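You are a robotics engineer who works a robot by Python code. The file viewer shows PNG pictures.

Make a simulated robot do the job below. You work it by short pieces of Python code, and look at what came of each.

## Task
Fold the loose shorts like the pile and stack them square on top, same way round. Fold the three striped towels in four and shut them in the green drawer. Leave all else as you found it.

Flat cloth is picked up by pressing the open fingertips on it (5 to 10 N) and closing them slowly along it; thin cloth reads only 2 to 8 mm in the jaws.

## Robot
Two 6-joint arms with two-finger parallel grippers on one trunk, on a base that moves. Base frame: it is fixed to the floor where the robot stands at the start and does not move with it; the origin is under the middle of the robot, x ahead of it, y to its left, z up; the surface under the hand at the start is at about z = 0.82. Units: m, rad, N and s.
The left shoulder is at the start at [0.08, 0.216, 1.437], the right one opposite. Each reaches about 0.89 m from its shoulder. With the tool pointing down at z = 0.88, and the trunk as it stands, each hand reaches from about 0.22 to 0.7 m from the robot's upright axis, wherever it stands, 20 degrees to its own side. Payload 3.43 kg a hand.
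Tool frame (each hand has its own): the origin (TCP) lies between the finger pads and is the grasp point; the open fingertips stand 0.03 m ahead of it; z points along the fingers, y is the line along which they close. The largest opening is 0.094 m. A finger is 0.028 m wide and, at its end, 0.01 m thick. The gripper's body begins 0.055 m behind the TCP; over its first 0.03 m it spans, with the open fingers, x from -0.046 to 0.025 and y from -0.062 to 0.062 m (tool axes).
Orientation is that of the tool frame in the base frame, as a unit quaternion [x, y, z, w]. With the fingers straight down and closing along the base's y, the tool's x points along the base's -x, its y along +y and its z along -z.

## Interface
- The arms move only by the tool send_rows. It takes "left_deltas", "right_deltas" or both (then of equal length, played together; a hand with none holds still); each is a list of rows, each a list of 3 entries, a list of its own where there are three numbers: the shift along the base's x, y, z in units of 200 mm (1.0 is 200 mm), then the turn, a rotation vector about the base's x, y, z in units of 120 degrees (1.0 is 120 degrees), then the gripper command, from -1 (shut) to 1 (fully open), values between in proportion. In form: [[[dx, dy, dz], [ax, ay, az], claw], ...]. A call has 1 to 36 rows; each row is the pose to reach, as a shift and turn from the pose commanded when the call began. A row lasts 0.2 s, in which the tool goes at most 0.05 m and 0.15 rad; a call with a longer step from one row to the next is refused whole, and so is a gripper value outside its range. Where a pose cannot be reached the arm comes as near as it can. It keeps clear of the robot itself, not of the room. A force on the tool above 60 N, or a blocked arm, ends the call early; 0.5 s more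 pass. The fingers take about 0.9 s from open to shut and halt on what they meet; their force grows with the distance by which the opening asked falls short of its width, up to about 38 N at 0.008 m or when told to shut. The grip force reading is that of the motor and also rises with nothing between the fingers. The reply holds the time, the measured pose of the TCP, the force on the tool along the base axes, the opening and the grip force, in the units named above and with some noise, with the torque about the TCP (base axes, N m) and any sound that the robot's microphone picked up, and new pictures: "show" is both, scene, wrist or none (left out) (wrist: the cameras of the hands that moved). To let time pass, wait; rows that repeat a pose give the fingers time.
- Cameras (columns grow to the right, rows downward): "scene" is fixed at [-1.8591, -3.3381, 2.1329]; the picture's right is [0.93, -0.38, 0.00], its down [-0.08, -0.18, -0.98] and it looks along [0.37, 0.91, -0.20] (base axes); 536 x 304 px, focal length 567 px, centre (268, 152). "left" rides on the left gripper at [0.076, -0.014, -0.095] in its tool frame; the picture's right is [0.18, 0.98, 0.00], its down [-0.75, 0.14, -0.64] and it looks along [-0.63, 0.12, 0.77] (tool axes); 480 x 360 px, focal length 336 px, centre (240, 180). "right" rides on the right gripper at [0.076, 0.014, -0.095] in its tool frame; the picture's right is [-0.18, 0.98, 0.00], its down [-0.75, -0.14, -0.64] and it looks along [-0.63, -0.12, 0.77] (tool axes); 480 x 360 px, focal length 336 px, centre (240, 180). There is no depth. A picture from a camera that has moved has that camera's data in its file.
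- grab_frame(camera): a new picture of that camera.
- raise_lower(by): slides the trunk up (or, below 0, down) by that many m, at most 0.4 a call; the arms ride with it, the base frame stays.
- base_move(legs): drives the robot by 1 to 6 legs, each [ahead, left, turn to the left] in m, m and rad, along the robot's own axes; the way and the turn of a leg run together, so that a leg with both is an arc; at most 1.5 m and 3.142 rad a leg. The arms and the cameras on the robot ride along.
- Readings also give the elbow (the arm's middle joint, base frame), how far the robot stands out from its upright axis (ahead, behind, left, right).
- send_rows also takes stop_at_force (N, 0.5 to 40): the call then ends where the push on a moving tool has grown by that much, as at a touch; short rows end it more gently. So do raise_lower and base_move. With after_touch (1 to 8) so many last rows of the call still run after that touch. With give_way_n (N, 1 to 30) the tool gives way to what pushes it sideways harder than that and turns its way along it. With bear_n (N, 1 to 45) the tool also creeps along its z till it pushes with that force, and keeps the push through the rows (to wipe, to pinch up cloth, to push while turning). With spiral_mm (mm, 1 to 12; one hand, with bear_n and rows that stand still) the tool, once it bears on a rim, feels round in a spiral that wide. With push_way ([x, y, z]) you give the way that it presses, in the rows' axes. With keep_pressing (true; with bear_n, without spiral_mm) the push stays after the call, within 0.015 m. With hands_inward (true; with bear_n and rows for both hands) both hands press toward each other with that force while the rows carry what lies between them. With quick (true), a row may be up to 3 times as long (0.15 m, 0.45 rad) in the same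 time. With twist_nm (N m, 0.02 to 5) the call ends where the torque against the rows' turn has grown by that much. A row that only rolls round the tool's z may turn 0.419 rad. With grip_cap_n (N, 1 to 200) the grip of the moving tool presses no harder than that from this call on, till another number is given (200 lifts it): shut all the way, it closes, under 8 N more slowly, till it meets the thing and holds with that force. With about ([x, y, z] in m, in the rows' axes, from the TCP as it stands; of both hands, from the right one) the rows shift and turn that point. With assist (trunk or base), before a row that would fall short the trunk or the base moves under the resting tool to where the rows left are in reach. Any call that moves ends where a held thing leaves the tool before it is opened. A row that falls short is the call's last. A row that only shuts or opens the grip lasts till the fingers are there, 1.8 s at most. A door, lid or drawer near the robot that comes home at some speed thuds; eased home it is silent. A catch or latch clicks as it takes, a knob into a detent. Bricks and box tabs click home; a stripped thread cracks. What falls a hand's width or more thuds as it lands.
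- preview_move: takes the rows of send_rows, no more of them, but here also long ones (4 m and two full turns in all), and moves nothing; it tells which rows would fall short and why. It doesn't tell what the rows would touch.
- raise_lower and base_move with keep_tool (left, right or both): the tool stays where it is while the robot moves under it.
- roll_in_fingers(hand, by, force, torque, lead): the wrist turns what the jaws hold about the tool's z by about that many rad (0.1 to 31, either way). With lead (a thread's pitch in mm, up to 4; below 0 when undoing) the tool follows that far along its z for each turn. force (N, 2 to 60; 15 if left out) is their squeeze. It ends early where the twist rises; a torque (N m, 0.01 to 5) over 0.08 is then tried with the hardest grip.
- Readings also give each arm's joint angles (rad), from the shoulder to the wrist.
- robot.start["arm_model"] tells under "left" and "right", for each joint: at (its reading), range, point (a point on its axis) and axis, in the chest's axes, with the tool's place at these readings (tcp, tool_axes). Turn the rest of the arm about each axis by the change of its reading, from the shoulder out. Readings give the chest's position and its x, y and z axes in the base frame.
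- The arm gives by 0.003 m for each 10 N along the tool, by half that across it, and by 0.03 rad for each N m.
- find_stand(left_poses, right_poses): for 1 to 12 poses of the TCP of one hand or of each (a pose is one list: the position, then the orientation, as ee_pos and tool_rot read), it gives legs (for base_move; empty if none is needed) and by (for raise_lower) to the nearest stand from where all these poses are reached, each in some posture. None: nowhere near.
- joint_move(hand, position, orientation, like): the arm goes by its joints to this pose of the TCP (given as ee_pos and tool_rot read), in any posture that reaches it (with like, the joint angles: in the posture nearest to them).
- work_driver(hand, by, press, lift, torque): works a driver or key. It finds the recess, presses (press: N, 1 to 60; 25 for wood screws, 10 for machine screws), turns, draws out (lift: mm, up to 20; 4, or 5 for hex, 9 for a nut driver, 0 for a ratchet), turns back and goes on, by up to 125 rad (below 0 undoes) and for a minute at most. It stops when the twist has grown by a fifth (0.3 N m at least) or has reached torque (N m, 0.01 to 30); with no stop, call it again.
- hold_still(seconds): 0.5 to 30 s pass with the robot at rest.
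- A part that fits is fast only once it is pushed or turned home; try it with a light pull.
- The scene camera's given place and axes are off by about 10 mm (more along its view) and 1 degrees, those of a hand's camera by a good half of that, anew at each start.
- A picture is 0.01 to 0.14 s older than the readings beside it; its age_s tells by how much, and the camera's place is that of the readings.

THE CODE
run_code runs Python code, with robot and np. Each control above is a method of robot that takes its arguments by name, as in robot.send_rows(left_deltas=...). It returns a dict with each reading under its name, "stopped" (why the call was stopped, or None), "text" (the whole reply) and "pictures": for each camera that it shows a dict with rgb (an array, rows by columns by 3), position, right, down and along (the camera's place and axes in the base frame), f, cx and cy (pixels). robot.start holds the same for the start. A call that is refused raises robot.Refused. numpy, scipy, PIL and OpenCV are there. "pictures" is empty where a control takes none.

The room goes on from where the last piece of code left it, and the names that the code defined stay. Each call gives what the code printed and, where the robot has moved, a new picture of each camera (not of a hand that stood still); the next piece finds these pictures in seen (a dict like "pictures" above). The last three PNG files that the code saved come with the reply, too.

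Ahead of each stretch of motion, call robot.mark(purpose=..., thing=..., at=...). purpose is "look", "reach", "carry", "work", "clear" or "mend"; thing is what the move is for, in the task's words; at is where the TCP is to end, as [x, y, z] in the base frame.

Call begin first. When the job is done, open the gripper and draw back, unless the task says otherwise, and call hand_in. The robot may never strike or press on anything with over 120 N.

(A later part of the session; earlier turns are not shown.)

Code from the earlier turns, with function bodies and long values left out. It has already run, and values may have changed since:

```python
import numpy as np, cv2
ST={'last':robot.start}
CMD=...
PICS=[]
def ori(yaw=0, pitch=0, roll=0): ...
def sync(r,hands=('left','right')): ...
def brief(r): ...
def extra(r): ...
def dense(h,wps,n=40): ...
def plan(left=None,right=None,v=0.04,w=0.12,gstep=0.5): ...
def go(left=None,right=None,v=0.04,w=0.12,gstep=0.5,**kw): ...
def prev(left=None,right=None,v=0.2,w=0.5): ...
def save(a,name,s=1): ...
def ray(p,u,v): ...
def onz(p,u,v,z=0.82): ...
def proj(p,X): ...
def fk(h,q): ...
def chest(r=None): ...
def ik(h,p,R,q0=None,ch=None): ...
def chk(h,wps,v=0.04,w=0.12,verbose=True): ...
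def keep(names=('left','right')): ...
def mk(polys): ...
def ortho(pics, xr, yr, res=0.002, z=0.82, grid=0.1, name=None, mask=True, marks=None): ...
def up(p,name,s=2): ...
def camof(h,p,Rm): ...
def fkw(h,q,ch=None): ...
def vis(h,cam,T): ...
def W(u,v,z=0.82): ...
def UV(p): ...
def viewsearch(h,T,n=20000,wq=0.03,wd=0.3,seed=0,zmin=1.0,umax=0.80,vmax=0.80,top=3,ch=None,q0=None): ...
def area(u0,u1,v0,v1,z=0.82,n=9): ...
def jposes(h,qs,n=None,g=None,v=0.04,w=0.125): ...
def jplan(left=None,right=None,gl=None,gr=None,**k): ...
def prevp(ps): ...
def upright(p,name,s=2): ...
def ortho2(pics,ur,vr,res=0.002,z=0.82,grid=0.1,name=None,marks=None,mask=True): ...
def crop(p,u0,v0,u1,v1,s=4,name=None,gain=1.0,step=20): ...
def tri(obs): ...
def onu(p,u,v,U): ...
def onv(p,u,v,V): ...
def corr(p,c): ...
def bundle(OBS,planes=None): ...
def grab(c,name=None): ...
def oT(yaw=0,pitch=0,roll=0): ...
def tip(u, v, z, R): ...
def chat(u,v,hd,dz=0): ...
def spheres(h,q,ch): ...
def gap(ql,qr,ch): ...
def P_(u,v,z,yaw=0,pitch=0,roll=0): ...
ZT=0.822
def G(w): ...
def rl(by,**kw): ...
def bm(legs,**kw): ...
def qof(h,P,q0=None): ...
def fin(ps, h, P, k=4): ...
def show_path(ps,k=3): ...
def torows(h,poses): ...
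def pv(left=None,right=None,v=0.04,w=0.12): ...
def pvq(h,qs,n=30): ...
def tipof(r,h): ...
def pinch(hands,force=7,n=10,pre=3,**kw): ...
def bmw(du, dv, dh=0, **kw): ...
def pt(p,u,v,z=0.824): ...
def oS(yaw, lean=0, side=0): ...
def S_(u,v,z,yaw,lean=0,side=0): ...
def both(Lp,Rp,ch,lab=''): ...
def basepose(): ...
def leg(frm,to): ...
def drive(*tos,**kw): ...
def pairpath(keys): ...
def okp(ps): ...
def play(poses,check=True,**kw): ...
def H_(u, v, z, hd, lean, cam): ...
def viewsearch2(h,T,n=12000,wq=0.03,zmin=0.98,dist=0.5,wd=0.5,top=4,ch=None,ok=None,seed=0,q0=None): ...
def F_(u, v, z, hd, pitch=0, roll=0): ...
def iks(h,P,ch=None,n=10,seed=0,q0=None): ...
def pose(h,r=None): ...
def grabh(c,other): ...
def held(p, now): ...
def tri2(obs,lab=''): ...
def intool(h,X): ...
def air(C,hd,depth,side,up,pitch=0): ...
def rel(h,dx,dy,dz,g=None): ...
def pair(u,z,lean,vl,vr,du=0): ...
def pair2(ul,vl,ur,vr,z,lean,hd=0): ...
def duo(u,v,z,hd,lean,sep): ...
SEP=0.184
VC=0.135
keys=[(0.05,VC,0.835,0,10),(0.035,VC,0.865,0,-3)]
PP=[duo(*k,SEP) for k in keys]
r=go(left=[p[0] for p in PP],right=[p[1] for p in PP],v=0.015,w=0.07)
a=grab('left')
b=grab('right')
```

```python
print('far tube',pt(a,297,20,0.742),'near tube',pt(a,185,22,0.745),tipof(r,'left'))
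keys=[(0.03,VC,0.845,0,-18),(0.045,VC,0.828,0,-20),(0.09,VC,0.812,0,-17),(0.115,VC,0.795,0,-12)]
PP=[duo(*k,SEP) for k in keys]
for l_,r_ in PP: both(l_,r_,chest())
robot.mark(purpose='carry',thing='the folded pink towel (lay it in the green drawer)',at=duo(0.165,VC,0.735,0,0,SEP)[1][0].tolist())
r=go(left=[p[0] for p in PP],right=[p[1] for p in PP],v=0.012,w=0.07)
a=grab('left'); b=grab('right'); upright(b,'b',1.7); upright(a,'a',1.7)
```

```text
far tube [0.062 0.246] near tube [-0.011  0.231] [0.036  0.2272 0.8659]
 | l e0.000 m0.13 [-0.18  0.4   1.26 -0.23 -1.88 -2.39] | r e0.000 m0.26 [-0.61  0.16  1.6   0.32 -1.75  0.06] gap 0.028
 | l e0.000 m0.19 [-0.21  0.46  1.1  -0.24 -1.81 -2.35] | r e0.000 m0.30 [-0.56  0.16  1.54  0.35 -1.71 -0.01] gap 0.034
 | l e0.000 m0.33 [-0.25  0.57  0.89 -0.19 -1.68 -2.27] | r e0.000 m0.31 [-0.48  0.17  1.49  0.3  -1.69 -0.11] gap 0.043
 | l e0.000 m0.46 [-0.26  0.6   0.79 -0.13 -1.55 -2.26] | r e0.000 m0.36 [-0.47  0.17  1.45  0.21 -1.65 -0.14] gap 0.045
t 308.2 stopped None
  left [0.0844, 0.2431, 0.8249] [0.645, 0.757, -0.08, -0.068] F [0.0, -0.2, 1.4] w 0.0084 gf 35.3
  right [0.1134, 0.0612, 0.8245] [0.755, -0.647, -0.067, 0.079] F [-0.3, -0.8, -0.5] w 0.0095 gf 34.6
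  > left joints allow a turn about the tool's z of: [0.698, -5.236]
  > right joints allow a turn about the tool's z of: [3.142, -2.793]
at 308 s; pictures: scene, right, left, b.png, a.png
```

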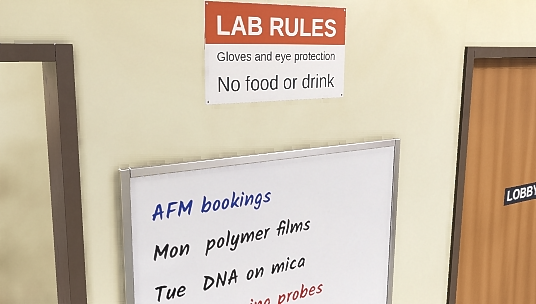

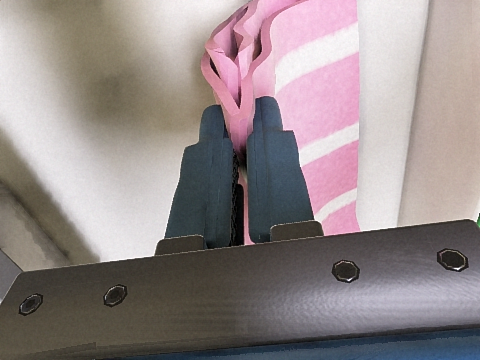

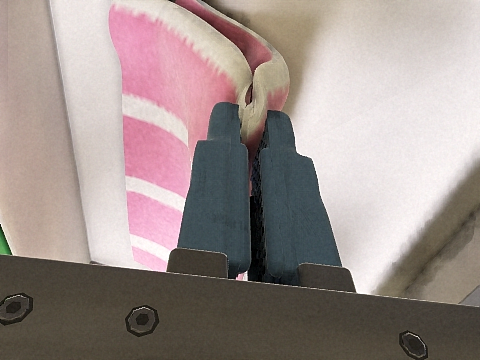

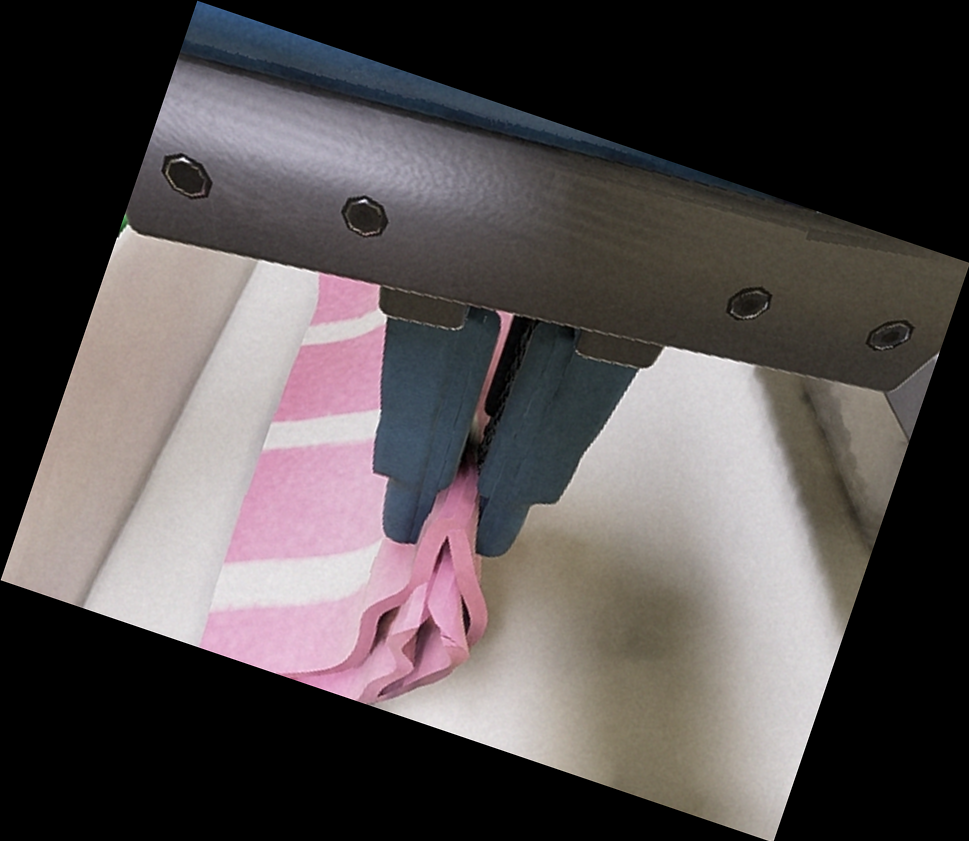

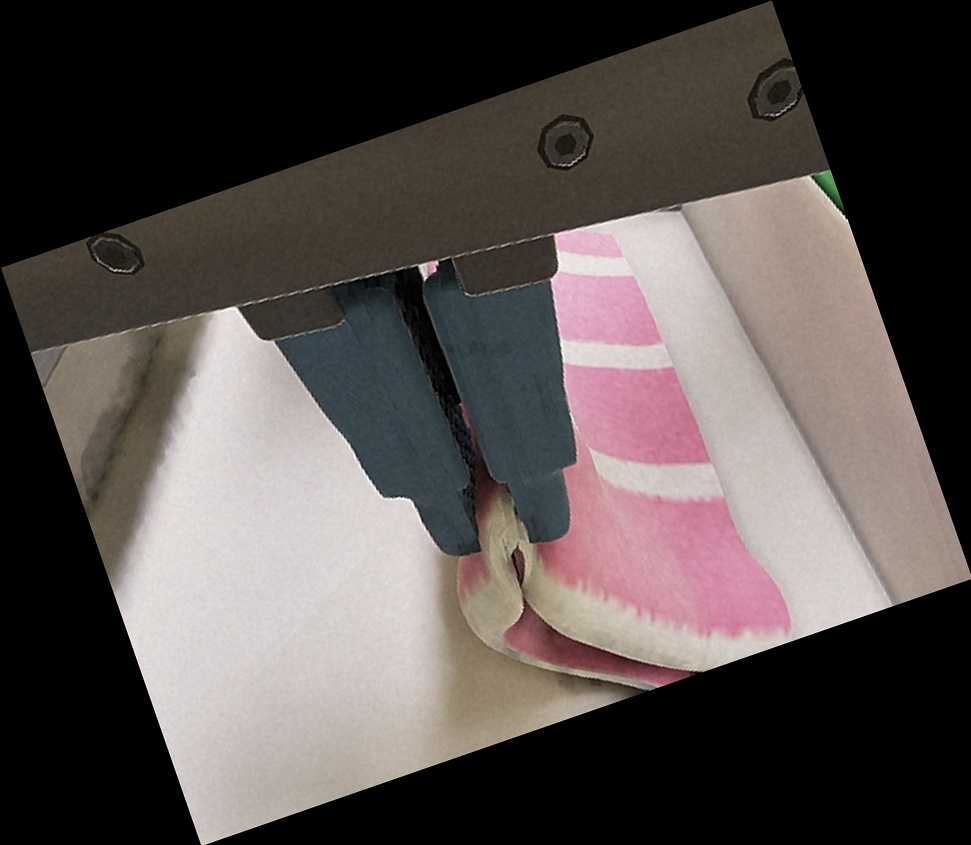

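```python
print(basepose(), chest())
print(CMD)
```

```text
[-0.12063175 -0.31007275 54.70292072] (array([-0.0703, -0.3252,  1.3972]), array([[ 4.421e-01, -8.970e-01,  0.000e+00],
       [ 8.970e-01,  4.421e-01,  2.000e-04],
       [-2.000e-04, -1.000e-04,  1.000e+00]]))
{'left': {'p': array([0.0839794 , 0.24325903, 0.82434443]), 'R': Rotation.from_matrix(array([[-1.57468684e-01,  9.65944213e-01, -2.05317781e-01],
                            [ 9.87523981e-01,  1.54027615e-01, -3.27395803e-02],
                            [ 1.38777878e-17, -2.07911691e-01, -9.78147601e-01]])), 'g': -1.0}, 'right': {'p': array([0.11295364, 0.06155462, 0.82434443]), 'R': Rotation.from_matrix(array([[ 1.57468684e-01, -9.65944213e-01, -2.05317781e-01],
                            [-9.87523981e-01, -1.54027615e-01, -3.27395803e-02],
                            [-2.77555756e-17,  2.07911691e-01, -9.78147601e-01]])), 'g': -1.0}}
at 308 s; pictures: none, as the robot has not moved
```

```python
a=grab('left'); b=grab('right')
save(np.hstack([a['rgb'],b['rgb']]),'now.png')
print(VC,SEP)
```

```text
0.135 0.184
at 308 s; pictures: now.png
```

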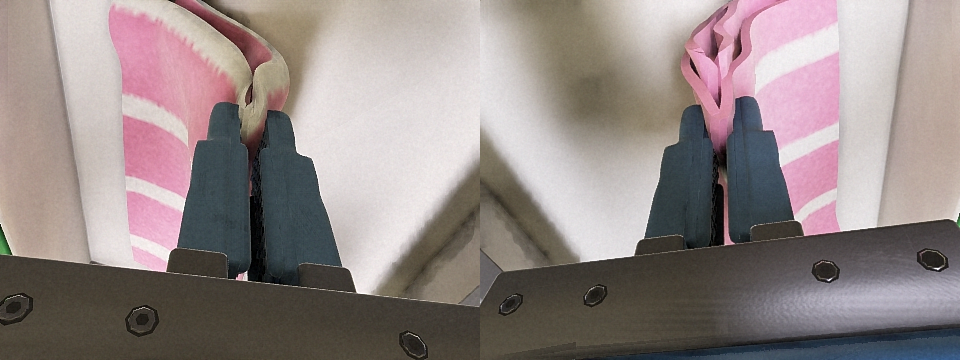

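```python
keys=[duo(0.14,VC,0.768,0,-4,SEP),duo(0.163,VC,0.738,0,10,SEP)]
robot.mark(purpose='carry',thing='pink striped towel',at=[float(x) for x in keys[-1][0][0]])
r=go(left=[k[0] for k in keys],right=[k[1] for k in keys],v=0.012,w=0.07)
a=grab('left'); b=grab('right')
save(np.hstack([a['rgb'],b['rgb']]),'now.png')
```

```text
t 310.2 stopped None
  left [0.1202, 0.2491, 0.7684] [0.647, 0.757, 0.066, 0.058] F [-2.0, 0.0, 2.4] w 0.0084 gf 35.2
  right [0.149, 0.0678, 0.7679] [0.757, -0.647, 0.055, -0.067] F [0.8, -1.0, -0.3] w 0.0092 gf 34.3
  > left joints allow a turn about the tool's z of: [0.524, -5.236]
  > right joints allow a turn about the tool's z of: [2.967, -2.967]
at 310 s; pictures: scene, right, left, now.png
```

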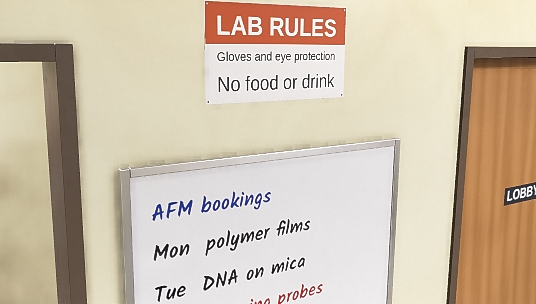

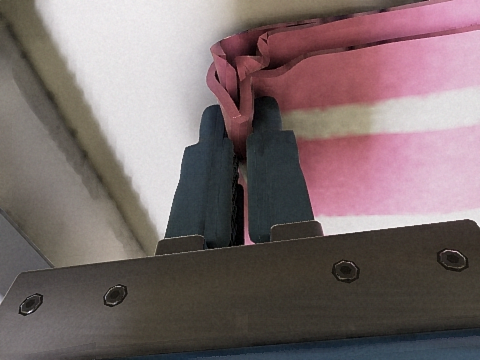

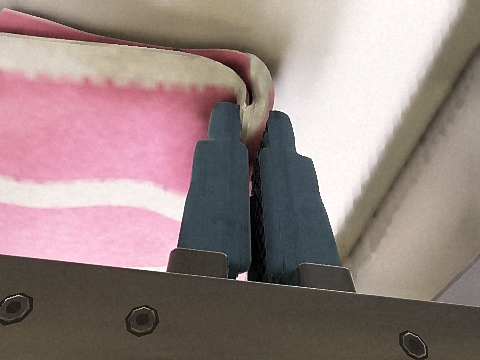

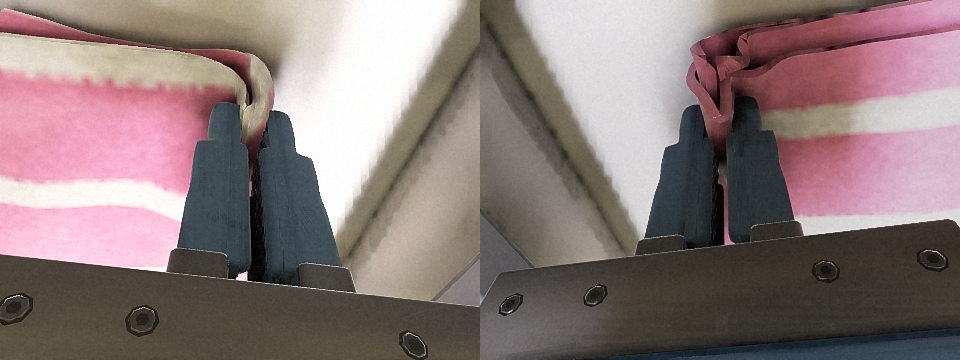

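```python
k1=duo(0.185,VC,0.730,0,32,SEP)
both(k1[0],k1[1],chest())
k2=duo(0.185,VC,0.738,0,32,SEP)
k3=duo(0.165,VC,0.80,0,25,SEP)
k4=duo(0.14,VC,0.90,0,15,SEP)
for k in(k2,k3,k4): both(k[0],k[1],chest())
```

```text
| l e0.000 m0.29 [-0.11  0.44  0.74  0.55 -0.86 -2.71] | r e0.000 m0.62 [-0.72  0.23  1.05 -0.57 -1.38  0.24] gap 0.035
 | l e0.000 m0.32 [-0.11  0.42  0.8   0.53 -0.9  -2.68] | r e0.000 m0.60 [-0.72  0.22  1.09 -0.56 -1.41  0.22] gap 0.033
 | l e0.000 m0.53 [-0.12  0.34  1.18  0.34 -1.23 -2.47] | r e0.000 m0.39 [-0.7   0.17  1.42 -0.44 -1.62  0.07] gap 0.026
 | l e0.000 m0.33 [-0.14  0.37  1.49  0.19 -1.67 -2.35] | r e0.000 m0.07 [-0.67  0.19  1.75 -0.28 -1.94 -0.05] gap 0.034
at 310 s; pictures: none, as the robot has not moved
```

```python
robot.mark(purpose='carry',thing='pink striped towel',at=[float(x) for x in k1[0][0]])
r=go(left=[k1[0]],right=[k1[1]],v=0.012,w=0.09,quiet=True)
robot.mark(purpose='clear',thing='pink striped towel',at=[float(x) for x in k4[0][0]])
g1=G(0.036)
r=go(left=[(*k2[0],g1),(*k2[0],g1),(*k3[0],g1),(*k4[0],g1)],right=[(*k2[1],g1),(*k2[1],g1),(*k3[1],g1),(*k4[1],g1)],v=0.025,w=0.09,gstep=0.2)
a=grab('left'); b=grab('right')
ortho2([a,b],(-0.1,0.32),(-0.1,0.4),0.001,0.715,0.05,'o.png')
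```

```text
t 314.9 stopped None
  left [0.0945, 0.2455, 0.9294] [0.642, 0.755, 0.101, 0.084] F [-0.7, 1.1, 0.1] w 0.0359 gf 0.1
  right [0.1247, 0.0636, 0.9291] [0.755, -0.643, 0.084, -0.098] F [1.6, -1.3, -0.5] w 0.0363 gf 0.1
  > left joints allow a turn about the tool's z of: [0.524, -5.236]
  > right joints allow a turn about the tool's z of: [2.967, -2.967]
at 315 s; pictures: scene, right, left, o.png
```

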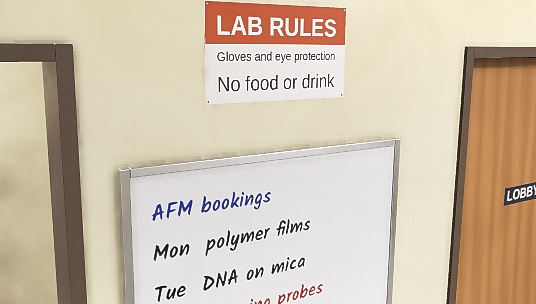

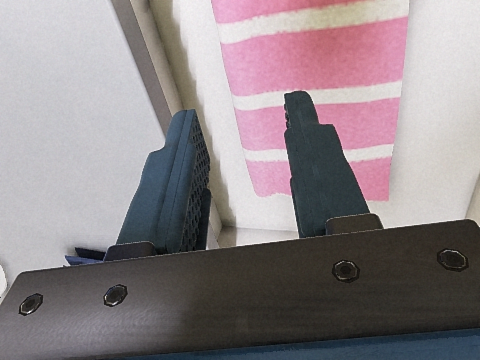

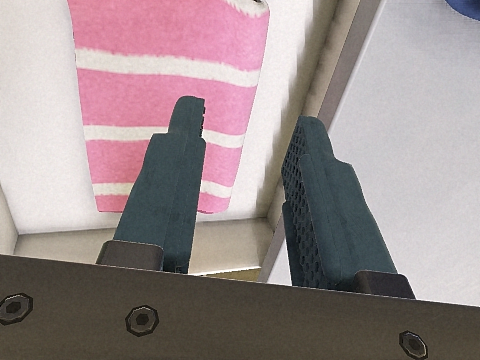

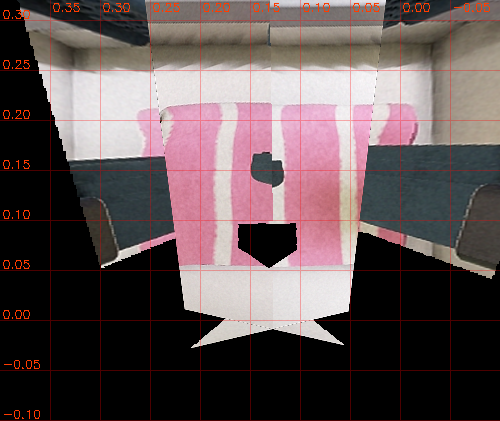

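```python
def inview(X,marg=10):
    out=[]
    for i,p in enumerate(PICS):
        if 'position' not in p: continue
        d=X-np.array(p['position']); z=d@np.array(p['along'])
        if z<0.05: continue
        x=p['cx']+p['f']*(d@np.array(p['right']))/z; y=p['cy']+p['f']*(d@np.array(p['down']))/z
        if marg<x<480-marg and marg<y<230: out.append((i,p.get('cam'),round(float(np.linalg.norm(d)),2),int(x),int(y)))
    return out
print(len(PICS))
print(inview(W(0.72,0.31,0.84)))
print(inview(W(-0.48,0.69,0.84)))
```

```text
123
[(2, 'left', 0.51, 181, 86), (7, 'right', 0.98, 80, 21), (17, 'left', 0.35, 157, 112), (28, 'right', 0.6, 457, 115), (43, 'left', 0.62, 315, 23), (44, 'right', 0.67, 189, 90), (47, 'left', 0.55, 198, 146), (49, 'left', 0.55, 297, 171), (51, 'left', 0.64, 361, 162), (52, 'right', 0.57, 49, 16), (53, 'left', 0.69, 372, 148), (54, 'right', 0.63, 42, 10), (56, 'right', 0.55, 35, 200), (57, 'right', 0.49, 57, 172), (60, 'right', 0.44, 203, 217), (61, 'right', 0.5, 216, 176), (63, 'right', 0.46, 216, 210), (94, 'left', 0.79, 77, 76), (95, 'left', 0.65, 68, 45)]
[(55, 'left', 0.67, 181, 146), (58, 'left', 0.73, 160, 142)]
at 315 s; pictures: none, as the robot has not moved
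```

```python
save(np.vstack([np.hstack([PICS[17]['rgb'],PICS[2]['rgb'],PICS[44]['rgb']]),np.hstack([PICS[47]['rgb'],PICS[94]['rgb'],PICS[95]['rgb']])]),'b.png')
ortho2([17],(0.5,0.95),(0.1,0.55),0.0006,0.826,0.05,'o.png')
crop(17,0,0,400,260,3,'c.png')
```

```text
at 315 s; pictures: b.png, o.png, c.png
```

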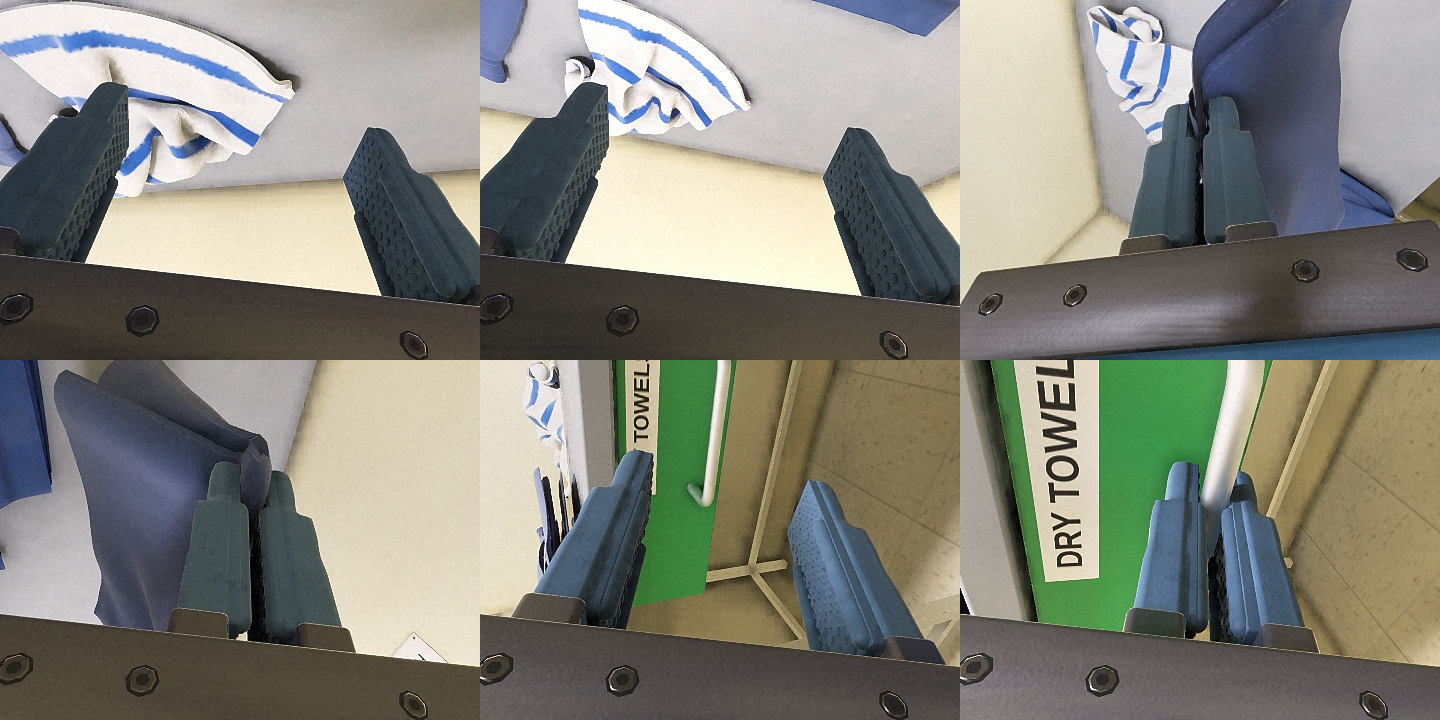

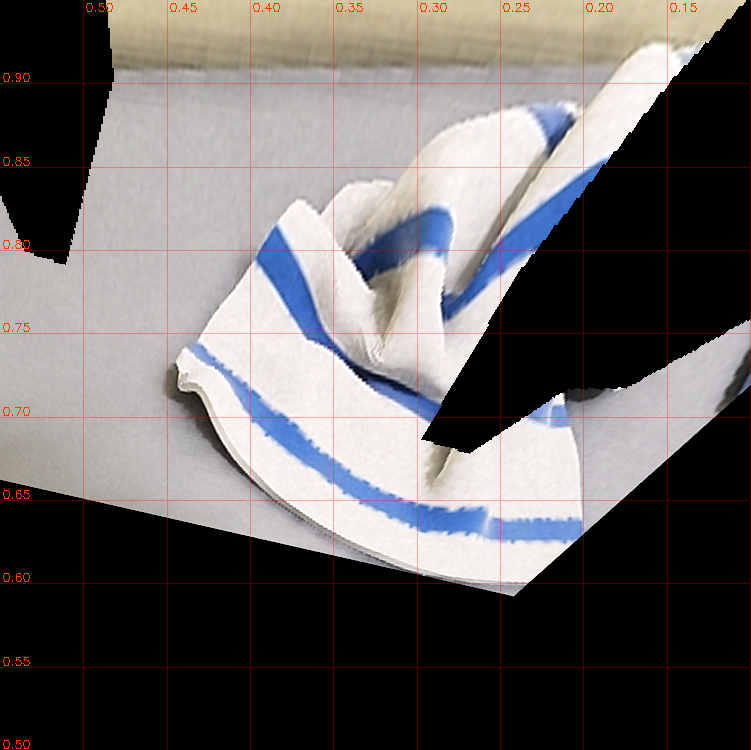

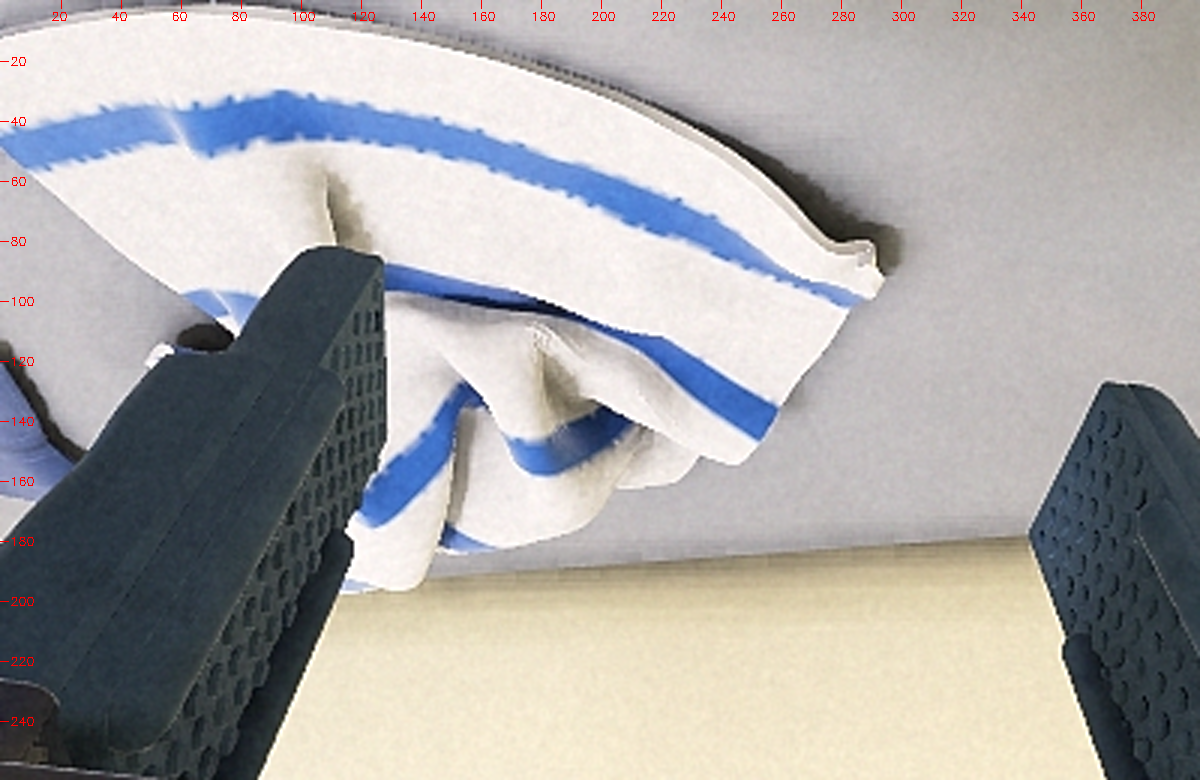

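```python
print(ST['last']['text'])
for dz in(0,-0.06):
  ch=chat(-0.03,-0.29,0,dz)
  print(ch[0])
  for yaw in(0,30,60):
    for pit in(15,30,40):
        both(P_(0.635,0.25,ZT+0.003,yaw,pit),None,ch,'dz%.2f yaw%d pit%d'%(dz,yaw,pit))
```

```text
clock: 314.9
left_ee_pos: [0.0945, 0.2455, 0.9294]
left_tool_rot: [0.642, 0.755, 0.101, 0.084]
left_force: [-0.7, 1.1, 0.1]
left_moment: [-0.25, -0.15, -0.23]
left_width: 0.0359
left_grip_force: 0.1
left_joint angles: [-0.143, 0.363, 0.0, 1.501, 0.187, -1.674, -2.342]
left_elbow: [-0.136, -0.024, 1.072]
right_ee_pos: [0.1247, 0.0636, 0.9291]
right_tool_rot: [0.755, -0.643, 0.084, -0.098]
right_force: [1.6, -1.3, -0.5]
right_moment: [-0.2, 0.28, -0.16]
right_width: 0.0363
right_grip_force: 0.1
right_joint angles: [-0.667, 0.187, 0.0, 1.752, -0.278, -1.939, -0.052]
right_elbow: [0.137, -0.248, 1.048]
left joints allow a turn about the tool's z of: [0.524, -5.236]
right joints allow a turn about the tool's z of: [2.967, -2.967]
trunk travel left (down, up): [-0.729, 0.111]
robot x, y, heading: [-0.071, -0.3264, 1.114]
stands out: [0.65, 0.36, 0.33, 0.38]
chest position: [-0.0702, -0.325, 1.3972]
chest axes: [[0.4421, 0.897, -0.0004], [-0.897, 0.4421, -0.0001], [0.0001, 0.0004, 1.0]]
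[ 0.0160402  -0.29110602  1.4368    ]
dz0.00 yaw0 pit15 | l e0.114 m0.18 [ 0.47  0.96  0.22 -0.12 -1.22 -0.44]
dz0.00 yaw0 pit30 | l e0.159 m0.18 [ 0.44  0.97  0.22 -0.21 -1.38 -0.4 ]
dz0.00 yaw0 pit40 | l e0.190 m0.18 [ 0.42  0.97  0.22 -0.26 -1.49 -0.4 ]
dz0.00 yaw30 pit15 | l e0.119 m0.18 [ 0.51  0.97  0.22  0.   -1.24  0.01]
dz0.00 yaw30 pit30 | l e0.168 m0.18 [ 0.51  0.98  0.22  0.01 -1.42  0.01]
dz0.00 yaw30 pit40 | l e0.201 m0.18 [ 0.51  0.99  0.22  0.01 -1.53  0.01]
dz0.00 yaw60 pit15 | l e0.113 m0.18 [ 0.55  0.96  0.22  0.12 -1.22  0.47]
dz0.00 yaw60 pit30 | l e0.157 m0.18 [ 0.58  0.97  0.22  0.22 -1.38  0.43]
dz0.00 yaw60 pit40 | l e0.188 m0.18 [ 0.6   0.97  0.22  0.28 -1.48  0.42]
[ 0.0160402  -0.29110602  1.3768    ]
dz-0.06 yaw0 pit15 | l e0.091 m0.18 [ 0.47  1.03  0.22 -0.11 -1.33 -0.44]
dz-0.06 yaw0 pit30 | l e0.136 m0.18 [ 0.43  1.04  0.22 -0.21 -1.49 -0.42]
dz-0.06 yaw0 pit40 | l e0.167 m0.18 [ 0.41  1.04  0.22 -0.27 -1.59 -0.41]
dz-0.06 yaw30 pit15 | l e0.096 m0.18 [ 0.51  1.04  0.22  0.   -1.35  0.02]
dz-0.06 yaw30 pit30 | l e0.146 m0.18 [ 0.51  1.05  0.22  0.01 -1.52  0.01]
dz-0.06 yaw30 pit40 | l e0.179 m0.18 [ 0.51  1.05  0.22  0.01 -1.63  0.01]
dz-0.06 yaw60 pit15 | l e0.090 m0.18 [ 0.55  1.03  0.22  0.12 -1.32  0.47]
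dz-0.06 yaw60 pit30 | l e0.135 m0.18 [ 0.58  1.04  0.22  0.22 -1.48  0.45]
dz-0.06 yaw60 pit40 | l e0.166 m0.18 [ 0.6   1.04  0.22  0.28 -1.58  0.44]
at 315 s; pictures: none, as the robot has not moved
```

```python
for dz in(-0.04,-0.10):
  ch=chat(-0.03,-0.29,0,dz)
  for yaw in(0,30,60):
    for pit in(-15,-30):
        both(P_(0.635,0.25,ZT+0.003,yaw,pit),None,ch,'dz%.2f yaw%d pit%d'%(dz,yaw,pit))
  for lean in(0,15,30):
        both(H_(0.635,0.25,ZT+0.003,30,lean,1),None,ch,'H lean%d'%lean)
  both(H_(0.54,0.04,ZT,10,0,1),H_(0.58,-0.22,ZT,10,0,-1),ch,'pinch')
  both(H_(0.50,-0.05,ZT,10,0,1),H_(0.54,-0.30,ZT,10,0,-1),ch,'pinch')
```

```text
dz-0.04 yaw0 pit-15 | l e0.020 m0.18 [ 0.55  0.95  0.22  0.17 -0.92 -0.63]
dz-0.04 yaw0 pit-30 | l e0.000 m0.45 [ 0.61  0.77  0.48  0.39 -0.85 -0.81]
dz-0.04 yaw30 pit-15 | l e0.014 m0.18 [ 0.5   0.95  0.22 -0.01 -0.89  0.02]
dz-0.04 yaw30 pit-30 | l e0.000 m0.68 [ 0.5   0.65  0.71 -0.01 -0.84  0.03]
dz-0.04 yaw60 pit-15 | l e0.021 m0.18 [ 0.46  0.95  0.22 -0.18 -0.93  0.68]
dz-0.04 yaw60 pit-30 | l e0.000 m0.40 [ 0.4   0.8   0.43 -0.42 -0.84  0.87]
H lean0 | l e0.056 m0.18 [ 0.51  0.99  0.22  0.   -1.11 -1.55]
H lean15 | l e0.014 m0.18 [ 0.5   0.95  0.22 -0.01 -0.89 -1.55]
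H lean30 | l e0.000 m0.68 [ 0.5   0.65  0.71 -0.01 -0.84 -1.54]
pinch | l e0.000 m0.40 [ 0.23  0.43  1.18  0.   -1.61 -1.63] | r e0.007 m0.18 [-0.49  0.95  0.22  0.   -1.16 -1.25] gap 0.165
pinch | l e0.000 m0.32 [ 0.05  0.27  1.42  0.   -1.69 -1.45] | r e0.000 m0.46 [-0.4   0.53  1.01  0.   -1.54 -1.35] gap 0.153
dz-0.10 yaw0 pit-15 | l e0.000 m0.42 [ 0.55  0.93  0.45  0.15 -1.16 -0.6 ]
dz-0.10 yaw0 pit-30 | l e0.000 m0.84 [ 0.61  0.67  0.88  0.32 -1.12 -0.69]
dz-0.10 yaw30 pit-15 | l e0.000 m0.56 [ 0.5   0.85  0.6  -0.01 -1.19  0.02]
dz-0.10 yaw30 pit-30 | l e0.000 m0.93 [ 0.5   0.59  1.   -0.01 -1.07  0.02]
dz-0.10 yaw60 pit-15 | l e0.000 m0.39 [ 0.46  0.94  0.42 -0.16 -1.15  0.64]
dz-0.10 yaw60 pit-30 | l e0.000 m0.82 [ 0.4   0.68  0.86 -0.34 -1.12  0.73]
H lean0 | l e0.034 m0.18 [ 0.51  1.07  0.22  0.   -1.23 -1.55]
H lean15 | l e0.000 m0.56 [ 0.5   0.85  0.6  -0.01 -1.19 -1.55]
H lean30 | l e0.000 m0.93 [ 0.5   0.59  1.   -0.01 -1.07 -1.55]
pinch | l e0.000 m0.22 [ 0.23  0.43  1.36  0.   -1.79 -1.63] | r e0.000 m0.50 [-0.49  0.81  0.7   0.   -1.51 -1.25] gap 0.163
pinch | l e0.000 m0.14 [ 0.05  0.28  1.59  0.   -1.87 -1.45] | r e0.000 m0.27 [-0.4   0.52  1.22  0.   -1.74 -1.35] gap 0.153
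at 315 s; pictures: none, as the robot has not moved
```

```python
Lp=H_(0.60,0.235,0.93,30,30,1); Rp=H_(0.50,-0.34,0.95,10,8,-1)
robot.mark(purpose='reach',thing='blue striped towel',at=[float(x) for x in Lp[0]])
r=drive((-0.12,-0.30,20),(-0.03,-0.29,0))
print(tipof(r,'left'),tipof(r,'right'))
both(Lp,Rp,chest())
ps=plan(left=[(*Lp,-0.9)],right=[(*Rp,G(0.042))],v=0.045,w=0.13)
show_path(ps); prevp(ps)
```

```text
t 318.2 stopped None
  left [0.5734, -0.0942, 0.9305] [0.917, 0.377, 0.053, 0.121] F [-1.9, 0.9, 1.6] w 0.0359 gf 0.0
  right [0.4426, -0.2242, 0.9299] [-0.376, 0.917, -0.121, 0.05] F [-0.9, -2.1, 0.0] w 0.0363 gf 0.0
base [0.0169, -0.29, 0.162] chest [0.0119, -0.2904, 1.3972]
base uvh [-0.034 -0.289  0.129]
[ 0.5561 -0.1896  0.9015] [ 0.4063 -0.2974  0.9009]
 | l e0.000 m0.72 [ 0.5   0.48  1.34 -0.01 -1.29 -1.55] | r e0.000 m0.09 [-0.36  0.33  1.73 -0.03 -1.92 -1.4 ] gap 0.317
left 12 [[0.56, -0.15, 0.9], [0.57, -0.05, 0.91], [0.58, 0.06, 0.92], [0.59, 0.16, 0.93]]
right 12 [[0.41, -0.3, 0.91], [0.44, -0.31, 0.92], [0.46, -0.32, 0.93], [0.48, -0.33, 0.94]]
every row is in reach
at 318 s; pictures: scene, right, left
```

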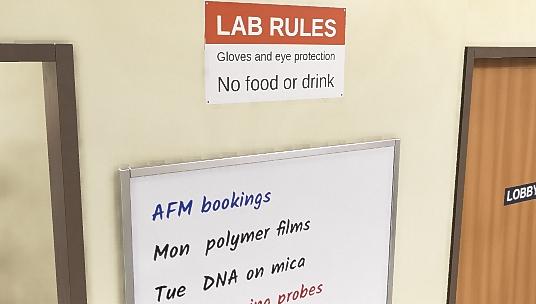

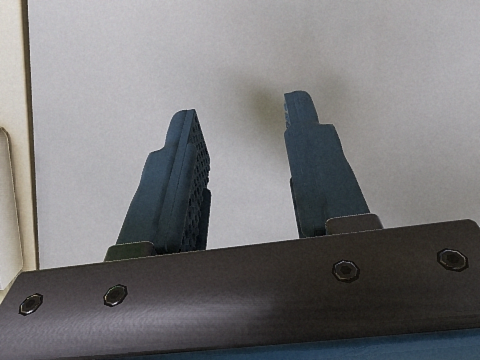

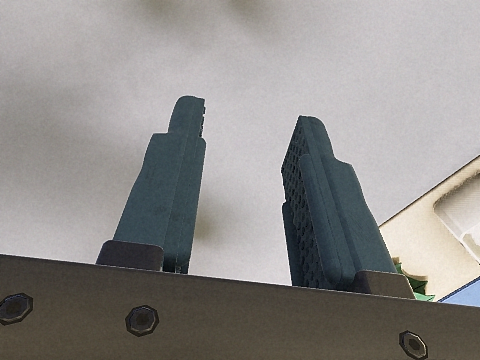

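```python
r=play(ps)
a=grab('left'); b=grab('right')
ortho2([a],(0.45,0.95),(0.0,0.5),0.0007,0.826,0.05,'o.png')
```

```text
t 322.2 stopped None
  left [0.5453, 0.3155, 0.9545] [0.416, 0.872, 0.231, 0.112] F [-0.4, 2.7, 1.3] w 0.0038 gf 0.1
  right [0.5456, -0.2592, 0.9789] [0.812, -0.579, 0.039, -0.056] F [-1.1, -0.8, 0.3] w 0.0422 gf 0.1
  > left joints allow a turn about the tool's z of: [1.396, -4.538]
  > right joints allow a turn about the tool's z of: [4.363, -1.571]
at 322 s; pictures: scene, right, left, o.png
```

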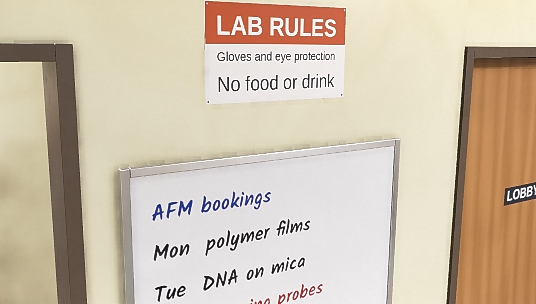

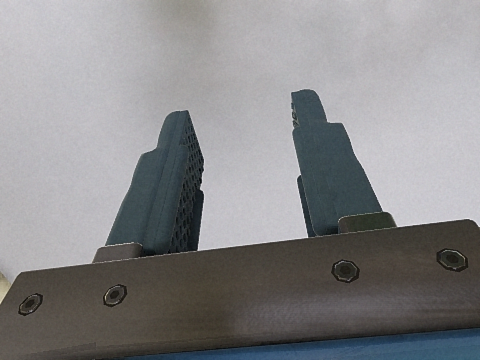

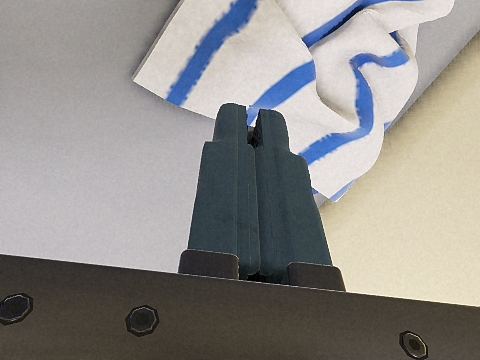

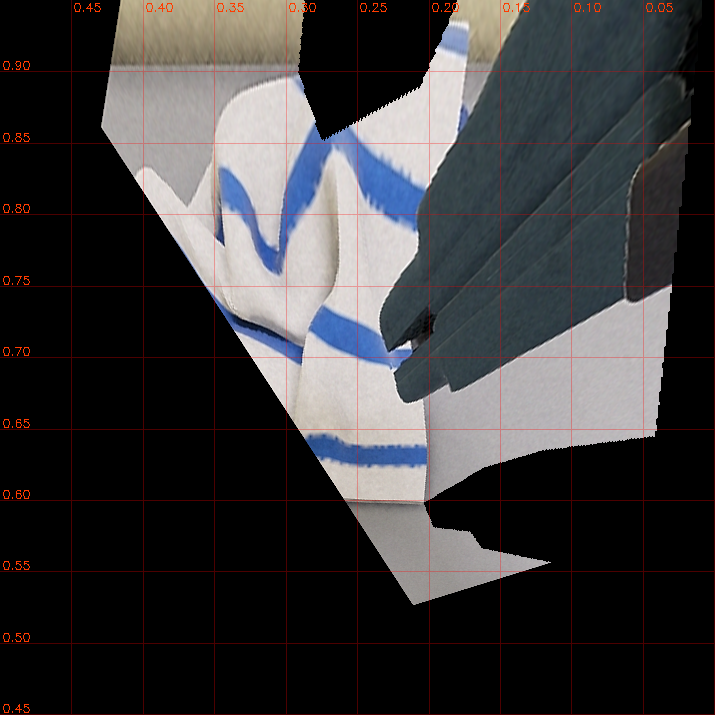

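```python
P0=H_(0.626,0.232,0.836,30,30,1); P1=H_(0.612,0.03,0.836,25,28,1); P2=H_(0.525,-0.16,0.836,15,22,1)
for P in(P0,P1,P2): both(P,(CMD['right']['p'],CMD['right']['R']),chest())
robot.mark(purpose='reach',thing='blue striped towel',at=[float(x) for x in P0[0]])
r=go(left=[P0],v=0.025,quiet=True)
ps={'left':[(CMD['left']['p'].copy(),CMD['left']['R'],CMD['left']['g'])]*4}
r=play(ps,bear_n=6,push_way=[0,0,-1]); print(tipof(r,'left'))
```

```text
| l e0.000 m0.86 [ 0.48  0.56  0.9  -0.03 -0.94 -1.52] | r e0.000 m0.08 [-0.36  0.32  1.74 -0.03 -1.92 -1.39] gap 0.317
 | l e0.000 m0.85 [ 0.12  0.32  1.3  -0.16 -1.16 -1.23] | r e0.000 m0.08 [-0.36  0.32  1.74 -0.03 -1.92 -1.39] gap 0.224
 | l e0.000 m0.62 [-0.27  0.14  1.58 -0.19 -1.39 -1.03] | r e0.000 m0.08 [-0.36  0.32  1.74 -0.03 -1.92 -1.39] gap 0.067
t 324.8 stopped None
  left [0.5715, 0.317, 0.8567] [0.416, 0.872, 0.231, 0.112] F [-0.2, 2.3, 2.6] w 0.0038 gf 0.1
  right [0.5455, -0.2594, 0.979] [0.812, -0.579, 0.039, -0.056] F [-1.1, -0.1, 0.0] w 0.0422 gf 0.0
  > left joints allow a turn about the tool's z of: [1.396, -4.538]
[0.6272 0.2304 0.8307]
at 325 s; pictures: scene, left
```

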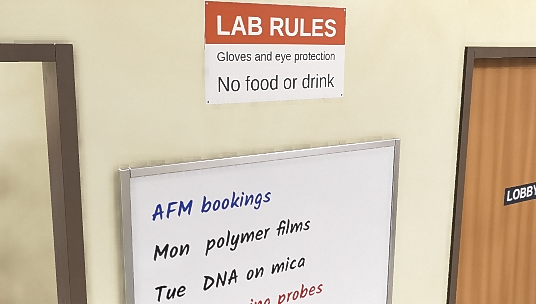

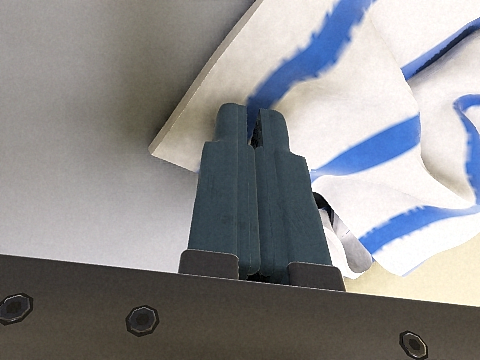

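```python
z0=tipof(r,'left')[2]
P1=H_(0.612,0.03,z0,25,28,1)
robot.mark(purpose='work',thing='blue striped towel',at=[float(x) for x in P2[0]])
ps=plan(left=[P1],v=0.022)
ps['left']=[(CMD['left']['p'].copy(),CMD['left']['R'],CMD['left']['g'])]*2+ps['left']
r=play(ps,bear_n=6,push_way=[0,0,-1]); print(tipof(r,'left'))
```

```text
t 327.7 stopped None
  left [0.5885, 0.1181, 0.8555] [0.452, 0.858, 0.216, 0.114] F [-1.0, 4.8, 6.2] w 0.0034 gf 0.0
  right [0.5451, -0.2597, 0.9792] [0.812, -0.579, 0.039, -0.056] F [-0.5, 0.0, 0.5] w 0.0422 gf 0.1
  > left joints allow a turn about the tool's z of: [1.745, -4.189]
[0.6126 0.03   0.8291]
at 328 s; pictures: scene, left
```

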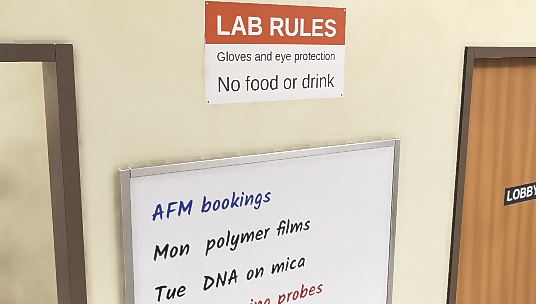

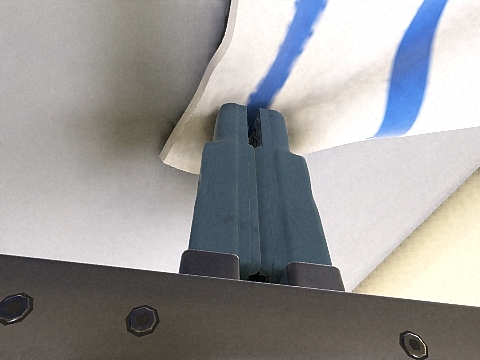

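```python
z0=tipof(r,'left')[2]
P2=H_(0.53,-0.16,z0-0.001,18,22,1)
ps=plan(left=[P2],v=0.022)
r=play(ps,bear_n=6,push_way=[0,0,-1]); print(tipof(r,'left'))
a=grab('left'); b=grab('right')
save(np.hstack([a['rgb'],b['rgb']]),'now.png')
ortho2([a,b],(0.35,0.85),(-0.3,0.3),0.0008,0.826,0.05,'o.png')
```

```text
t 330.2 stopped None
  left [0.5388, -0.0804, 0.8557] [0.512, 0.837, 0.164, 0.101] F [-1.8, 3.3, 4.9] w 0.0034 gf 0.1
  right [0.545, -0.2595, 0.9791] [0.812, -0.579, 0.039, -0.056] F [-0.7, -0.5, 0.6] w 0.0422 gf 0.0
  > left joints allow a turn about the tool's z of: [1.92, -3.84]
[ 0.5302 -0.1608  0.8279]
at 330 s; pictures: scene, left, now.png, o.png
```

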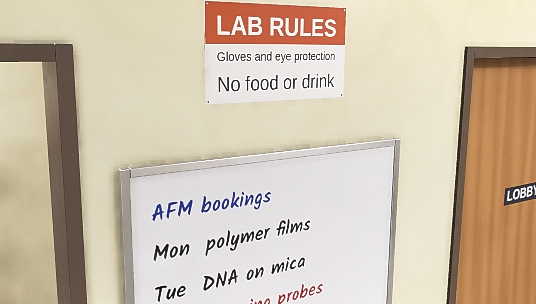

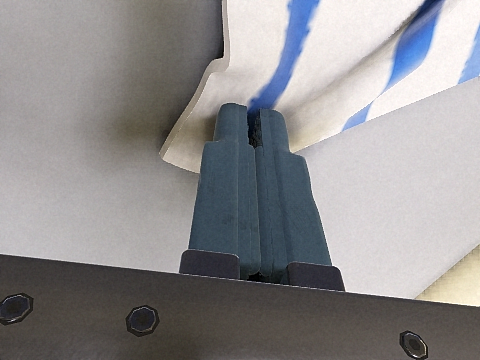

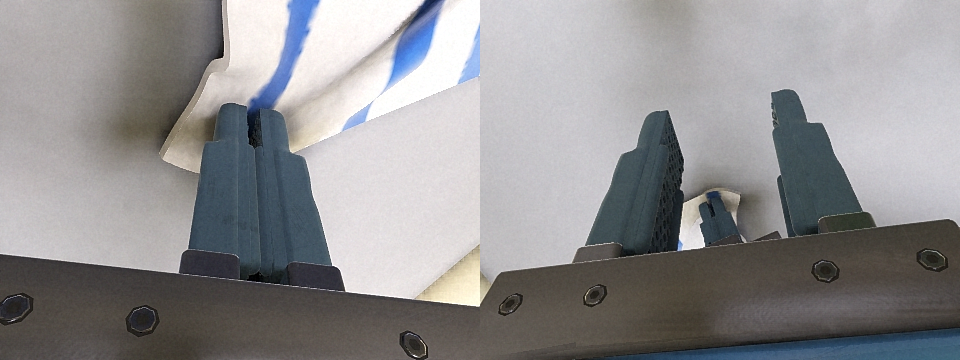

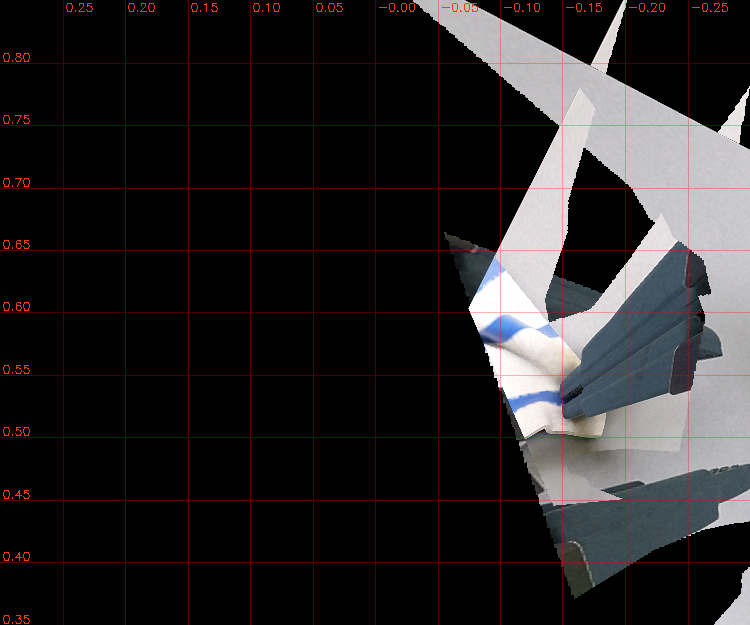

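```python
L1=H_(0.52,-0.13,0.88,15,18,1); L2=H_(0.49,0.08,0.95,10,10,1)
R1=H_(0.50,-0.33,0.95,10,8,-1); R2=H_(0.505,-0.17,0.90,5,4,-1)
both(L2,R2,chest())
robot.mark(purpose='reach',thing='blue striped towel',at=[float(x) for x in L2[0]])
r=go(left=[L1,(*L2,G(0.042))],right=[R1,R2],v=0.04)
a=grab('left'); b=grab('right')
ortho2([a,b],(0.35,0.85),(-0.3,0.3),0.0008,0.826,0.05,'o.png')
```

```text
| l e0.000 m0.10 [ 0.35  0.27  1.81  0.03 -1.91 -1.73] | r e0.000 m0.33 [-0.65  0.59  1.15 -0.04 -1.68 -1.01] gap 0.146
t 332.6 stopped None
  left [0.4658, 0.1544, 0.9782] [0.582, 0.809, 0.07, 0.048] F [-1.3, 0.3, 1.9] w 0.0418 gf 0.0
  right [0.5251, -0.0896, 0.9292] [0.789, -0.614, 0.022, -0.025] F [-0.2, -1.8, -0.5] w 0.0422 gf 0.0
  > left joints allow a turn about the tool's z of: [1.222, -4.712]
  > right joints allow a turn about the tool's z of: [4.014, -1.92]
at 333 s; pictures: scene, right, left, o.png
```

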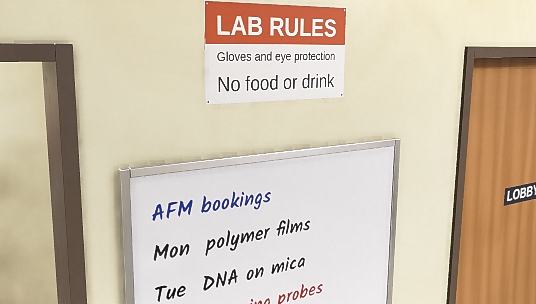

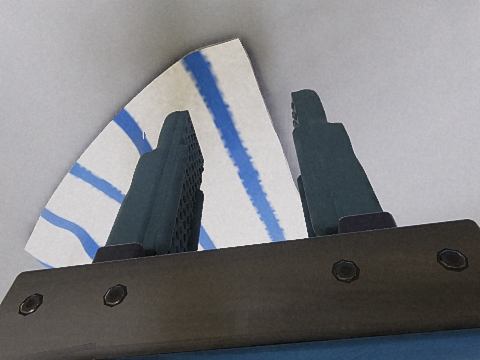

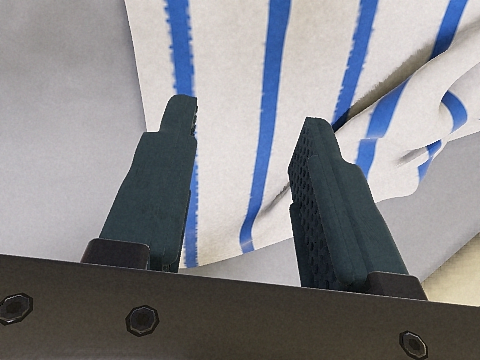

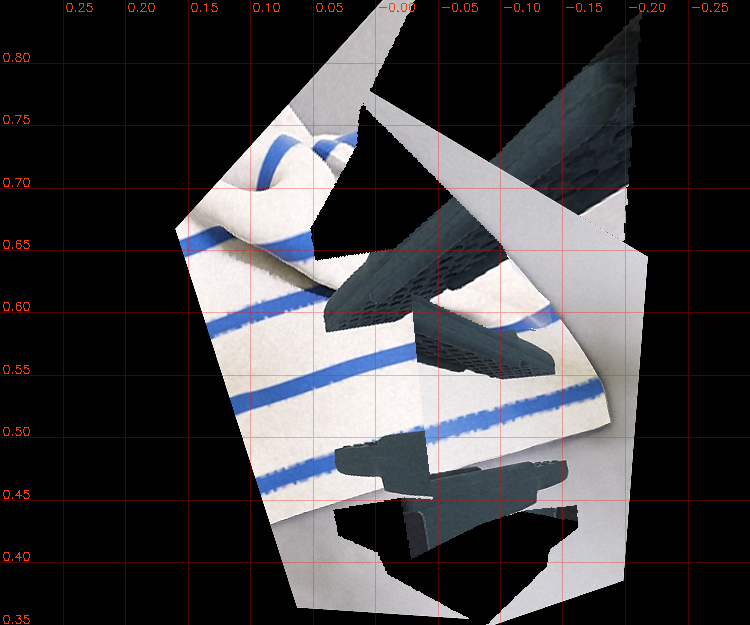

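```python
HD=16.5; e=np.array([-np.sin(np.radians(HD)),np.cos(np.radians(HD))]); n_=np.array([np.cos(np.radians(HD)),np.sin(np.radians(HD))])
A=np.array([0.511,-0.188])
pr=A+0.035*e+0.017*n_; pl=A+0.275*e+0.017*n_
L3=H_(pl[0],pl[1],0.865,HD,0,1); R3=H_(pr[0],pr[1],0.865,HD,0,-1)
both(L3,R3,chest())
r=go(left=[L3],right=[R3],v=0.03)
a=grab('left'); b=grab('right')
ortho2([a,b],(0.38,0.68),(-0.25,0.2),0.0005,0.825,0.05,'o.png')
```

```text
| l e0.000 m0.17 [ 0.37  0.22  1.62  0.   -1.84 -1.65] | r e0.000 m0.50 [-0.65  0.75  0.76 -0.   -1.51 -1.21] gap 0.140
t 334.0 stopped None
  left [0.4297, 0.1506, 0.893] [0.536, 0.844, -0.004, 0.0] F [-0.5, 3.0, 2.2] w 0.0418 gf 0.0
  right [0.5364, -0.0668, 0.894] [0.846, -0.533, 0.002, 0.002] F [-0.7, -1.4, -0.3] w 0.0422 gf 0.0
  > left joints allow a turn about the tool's z of: [1.222, -4.538]
  > right joints allow a turn about the tool's z of: [4.189, -1.745]
at 334 s; pictures: scene, right, left, o.png
```

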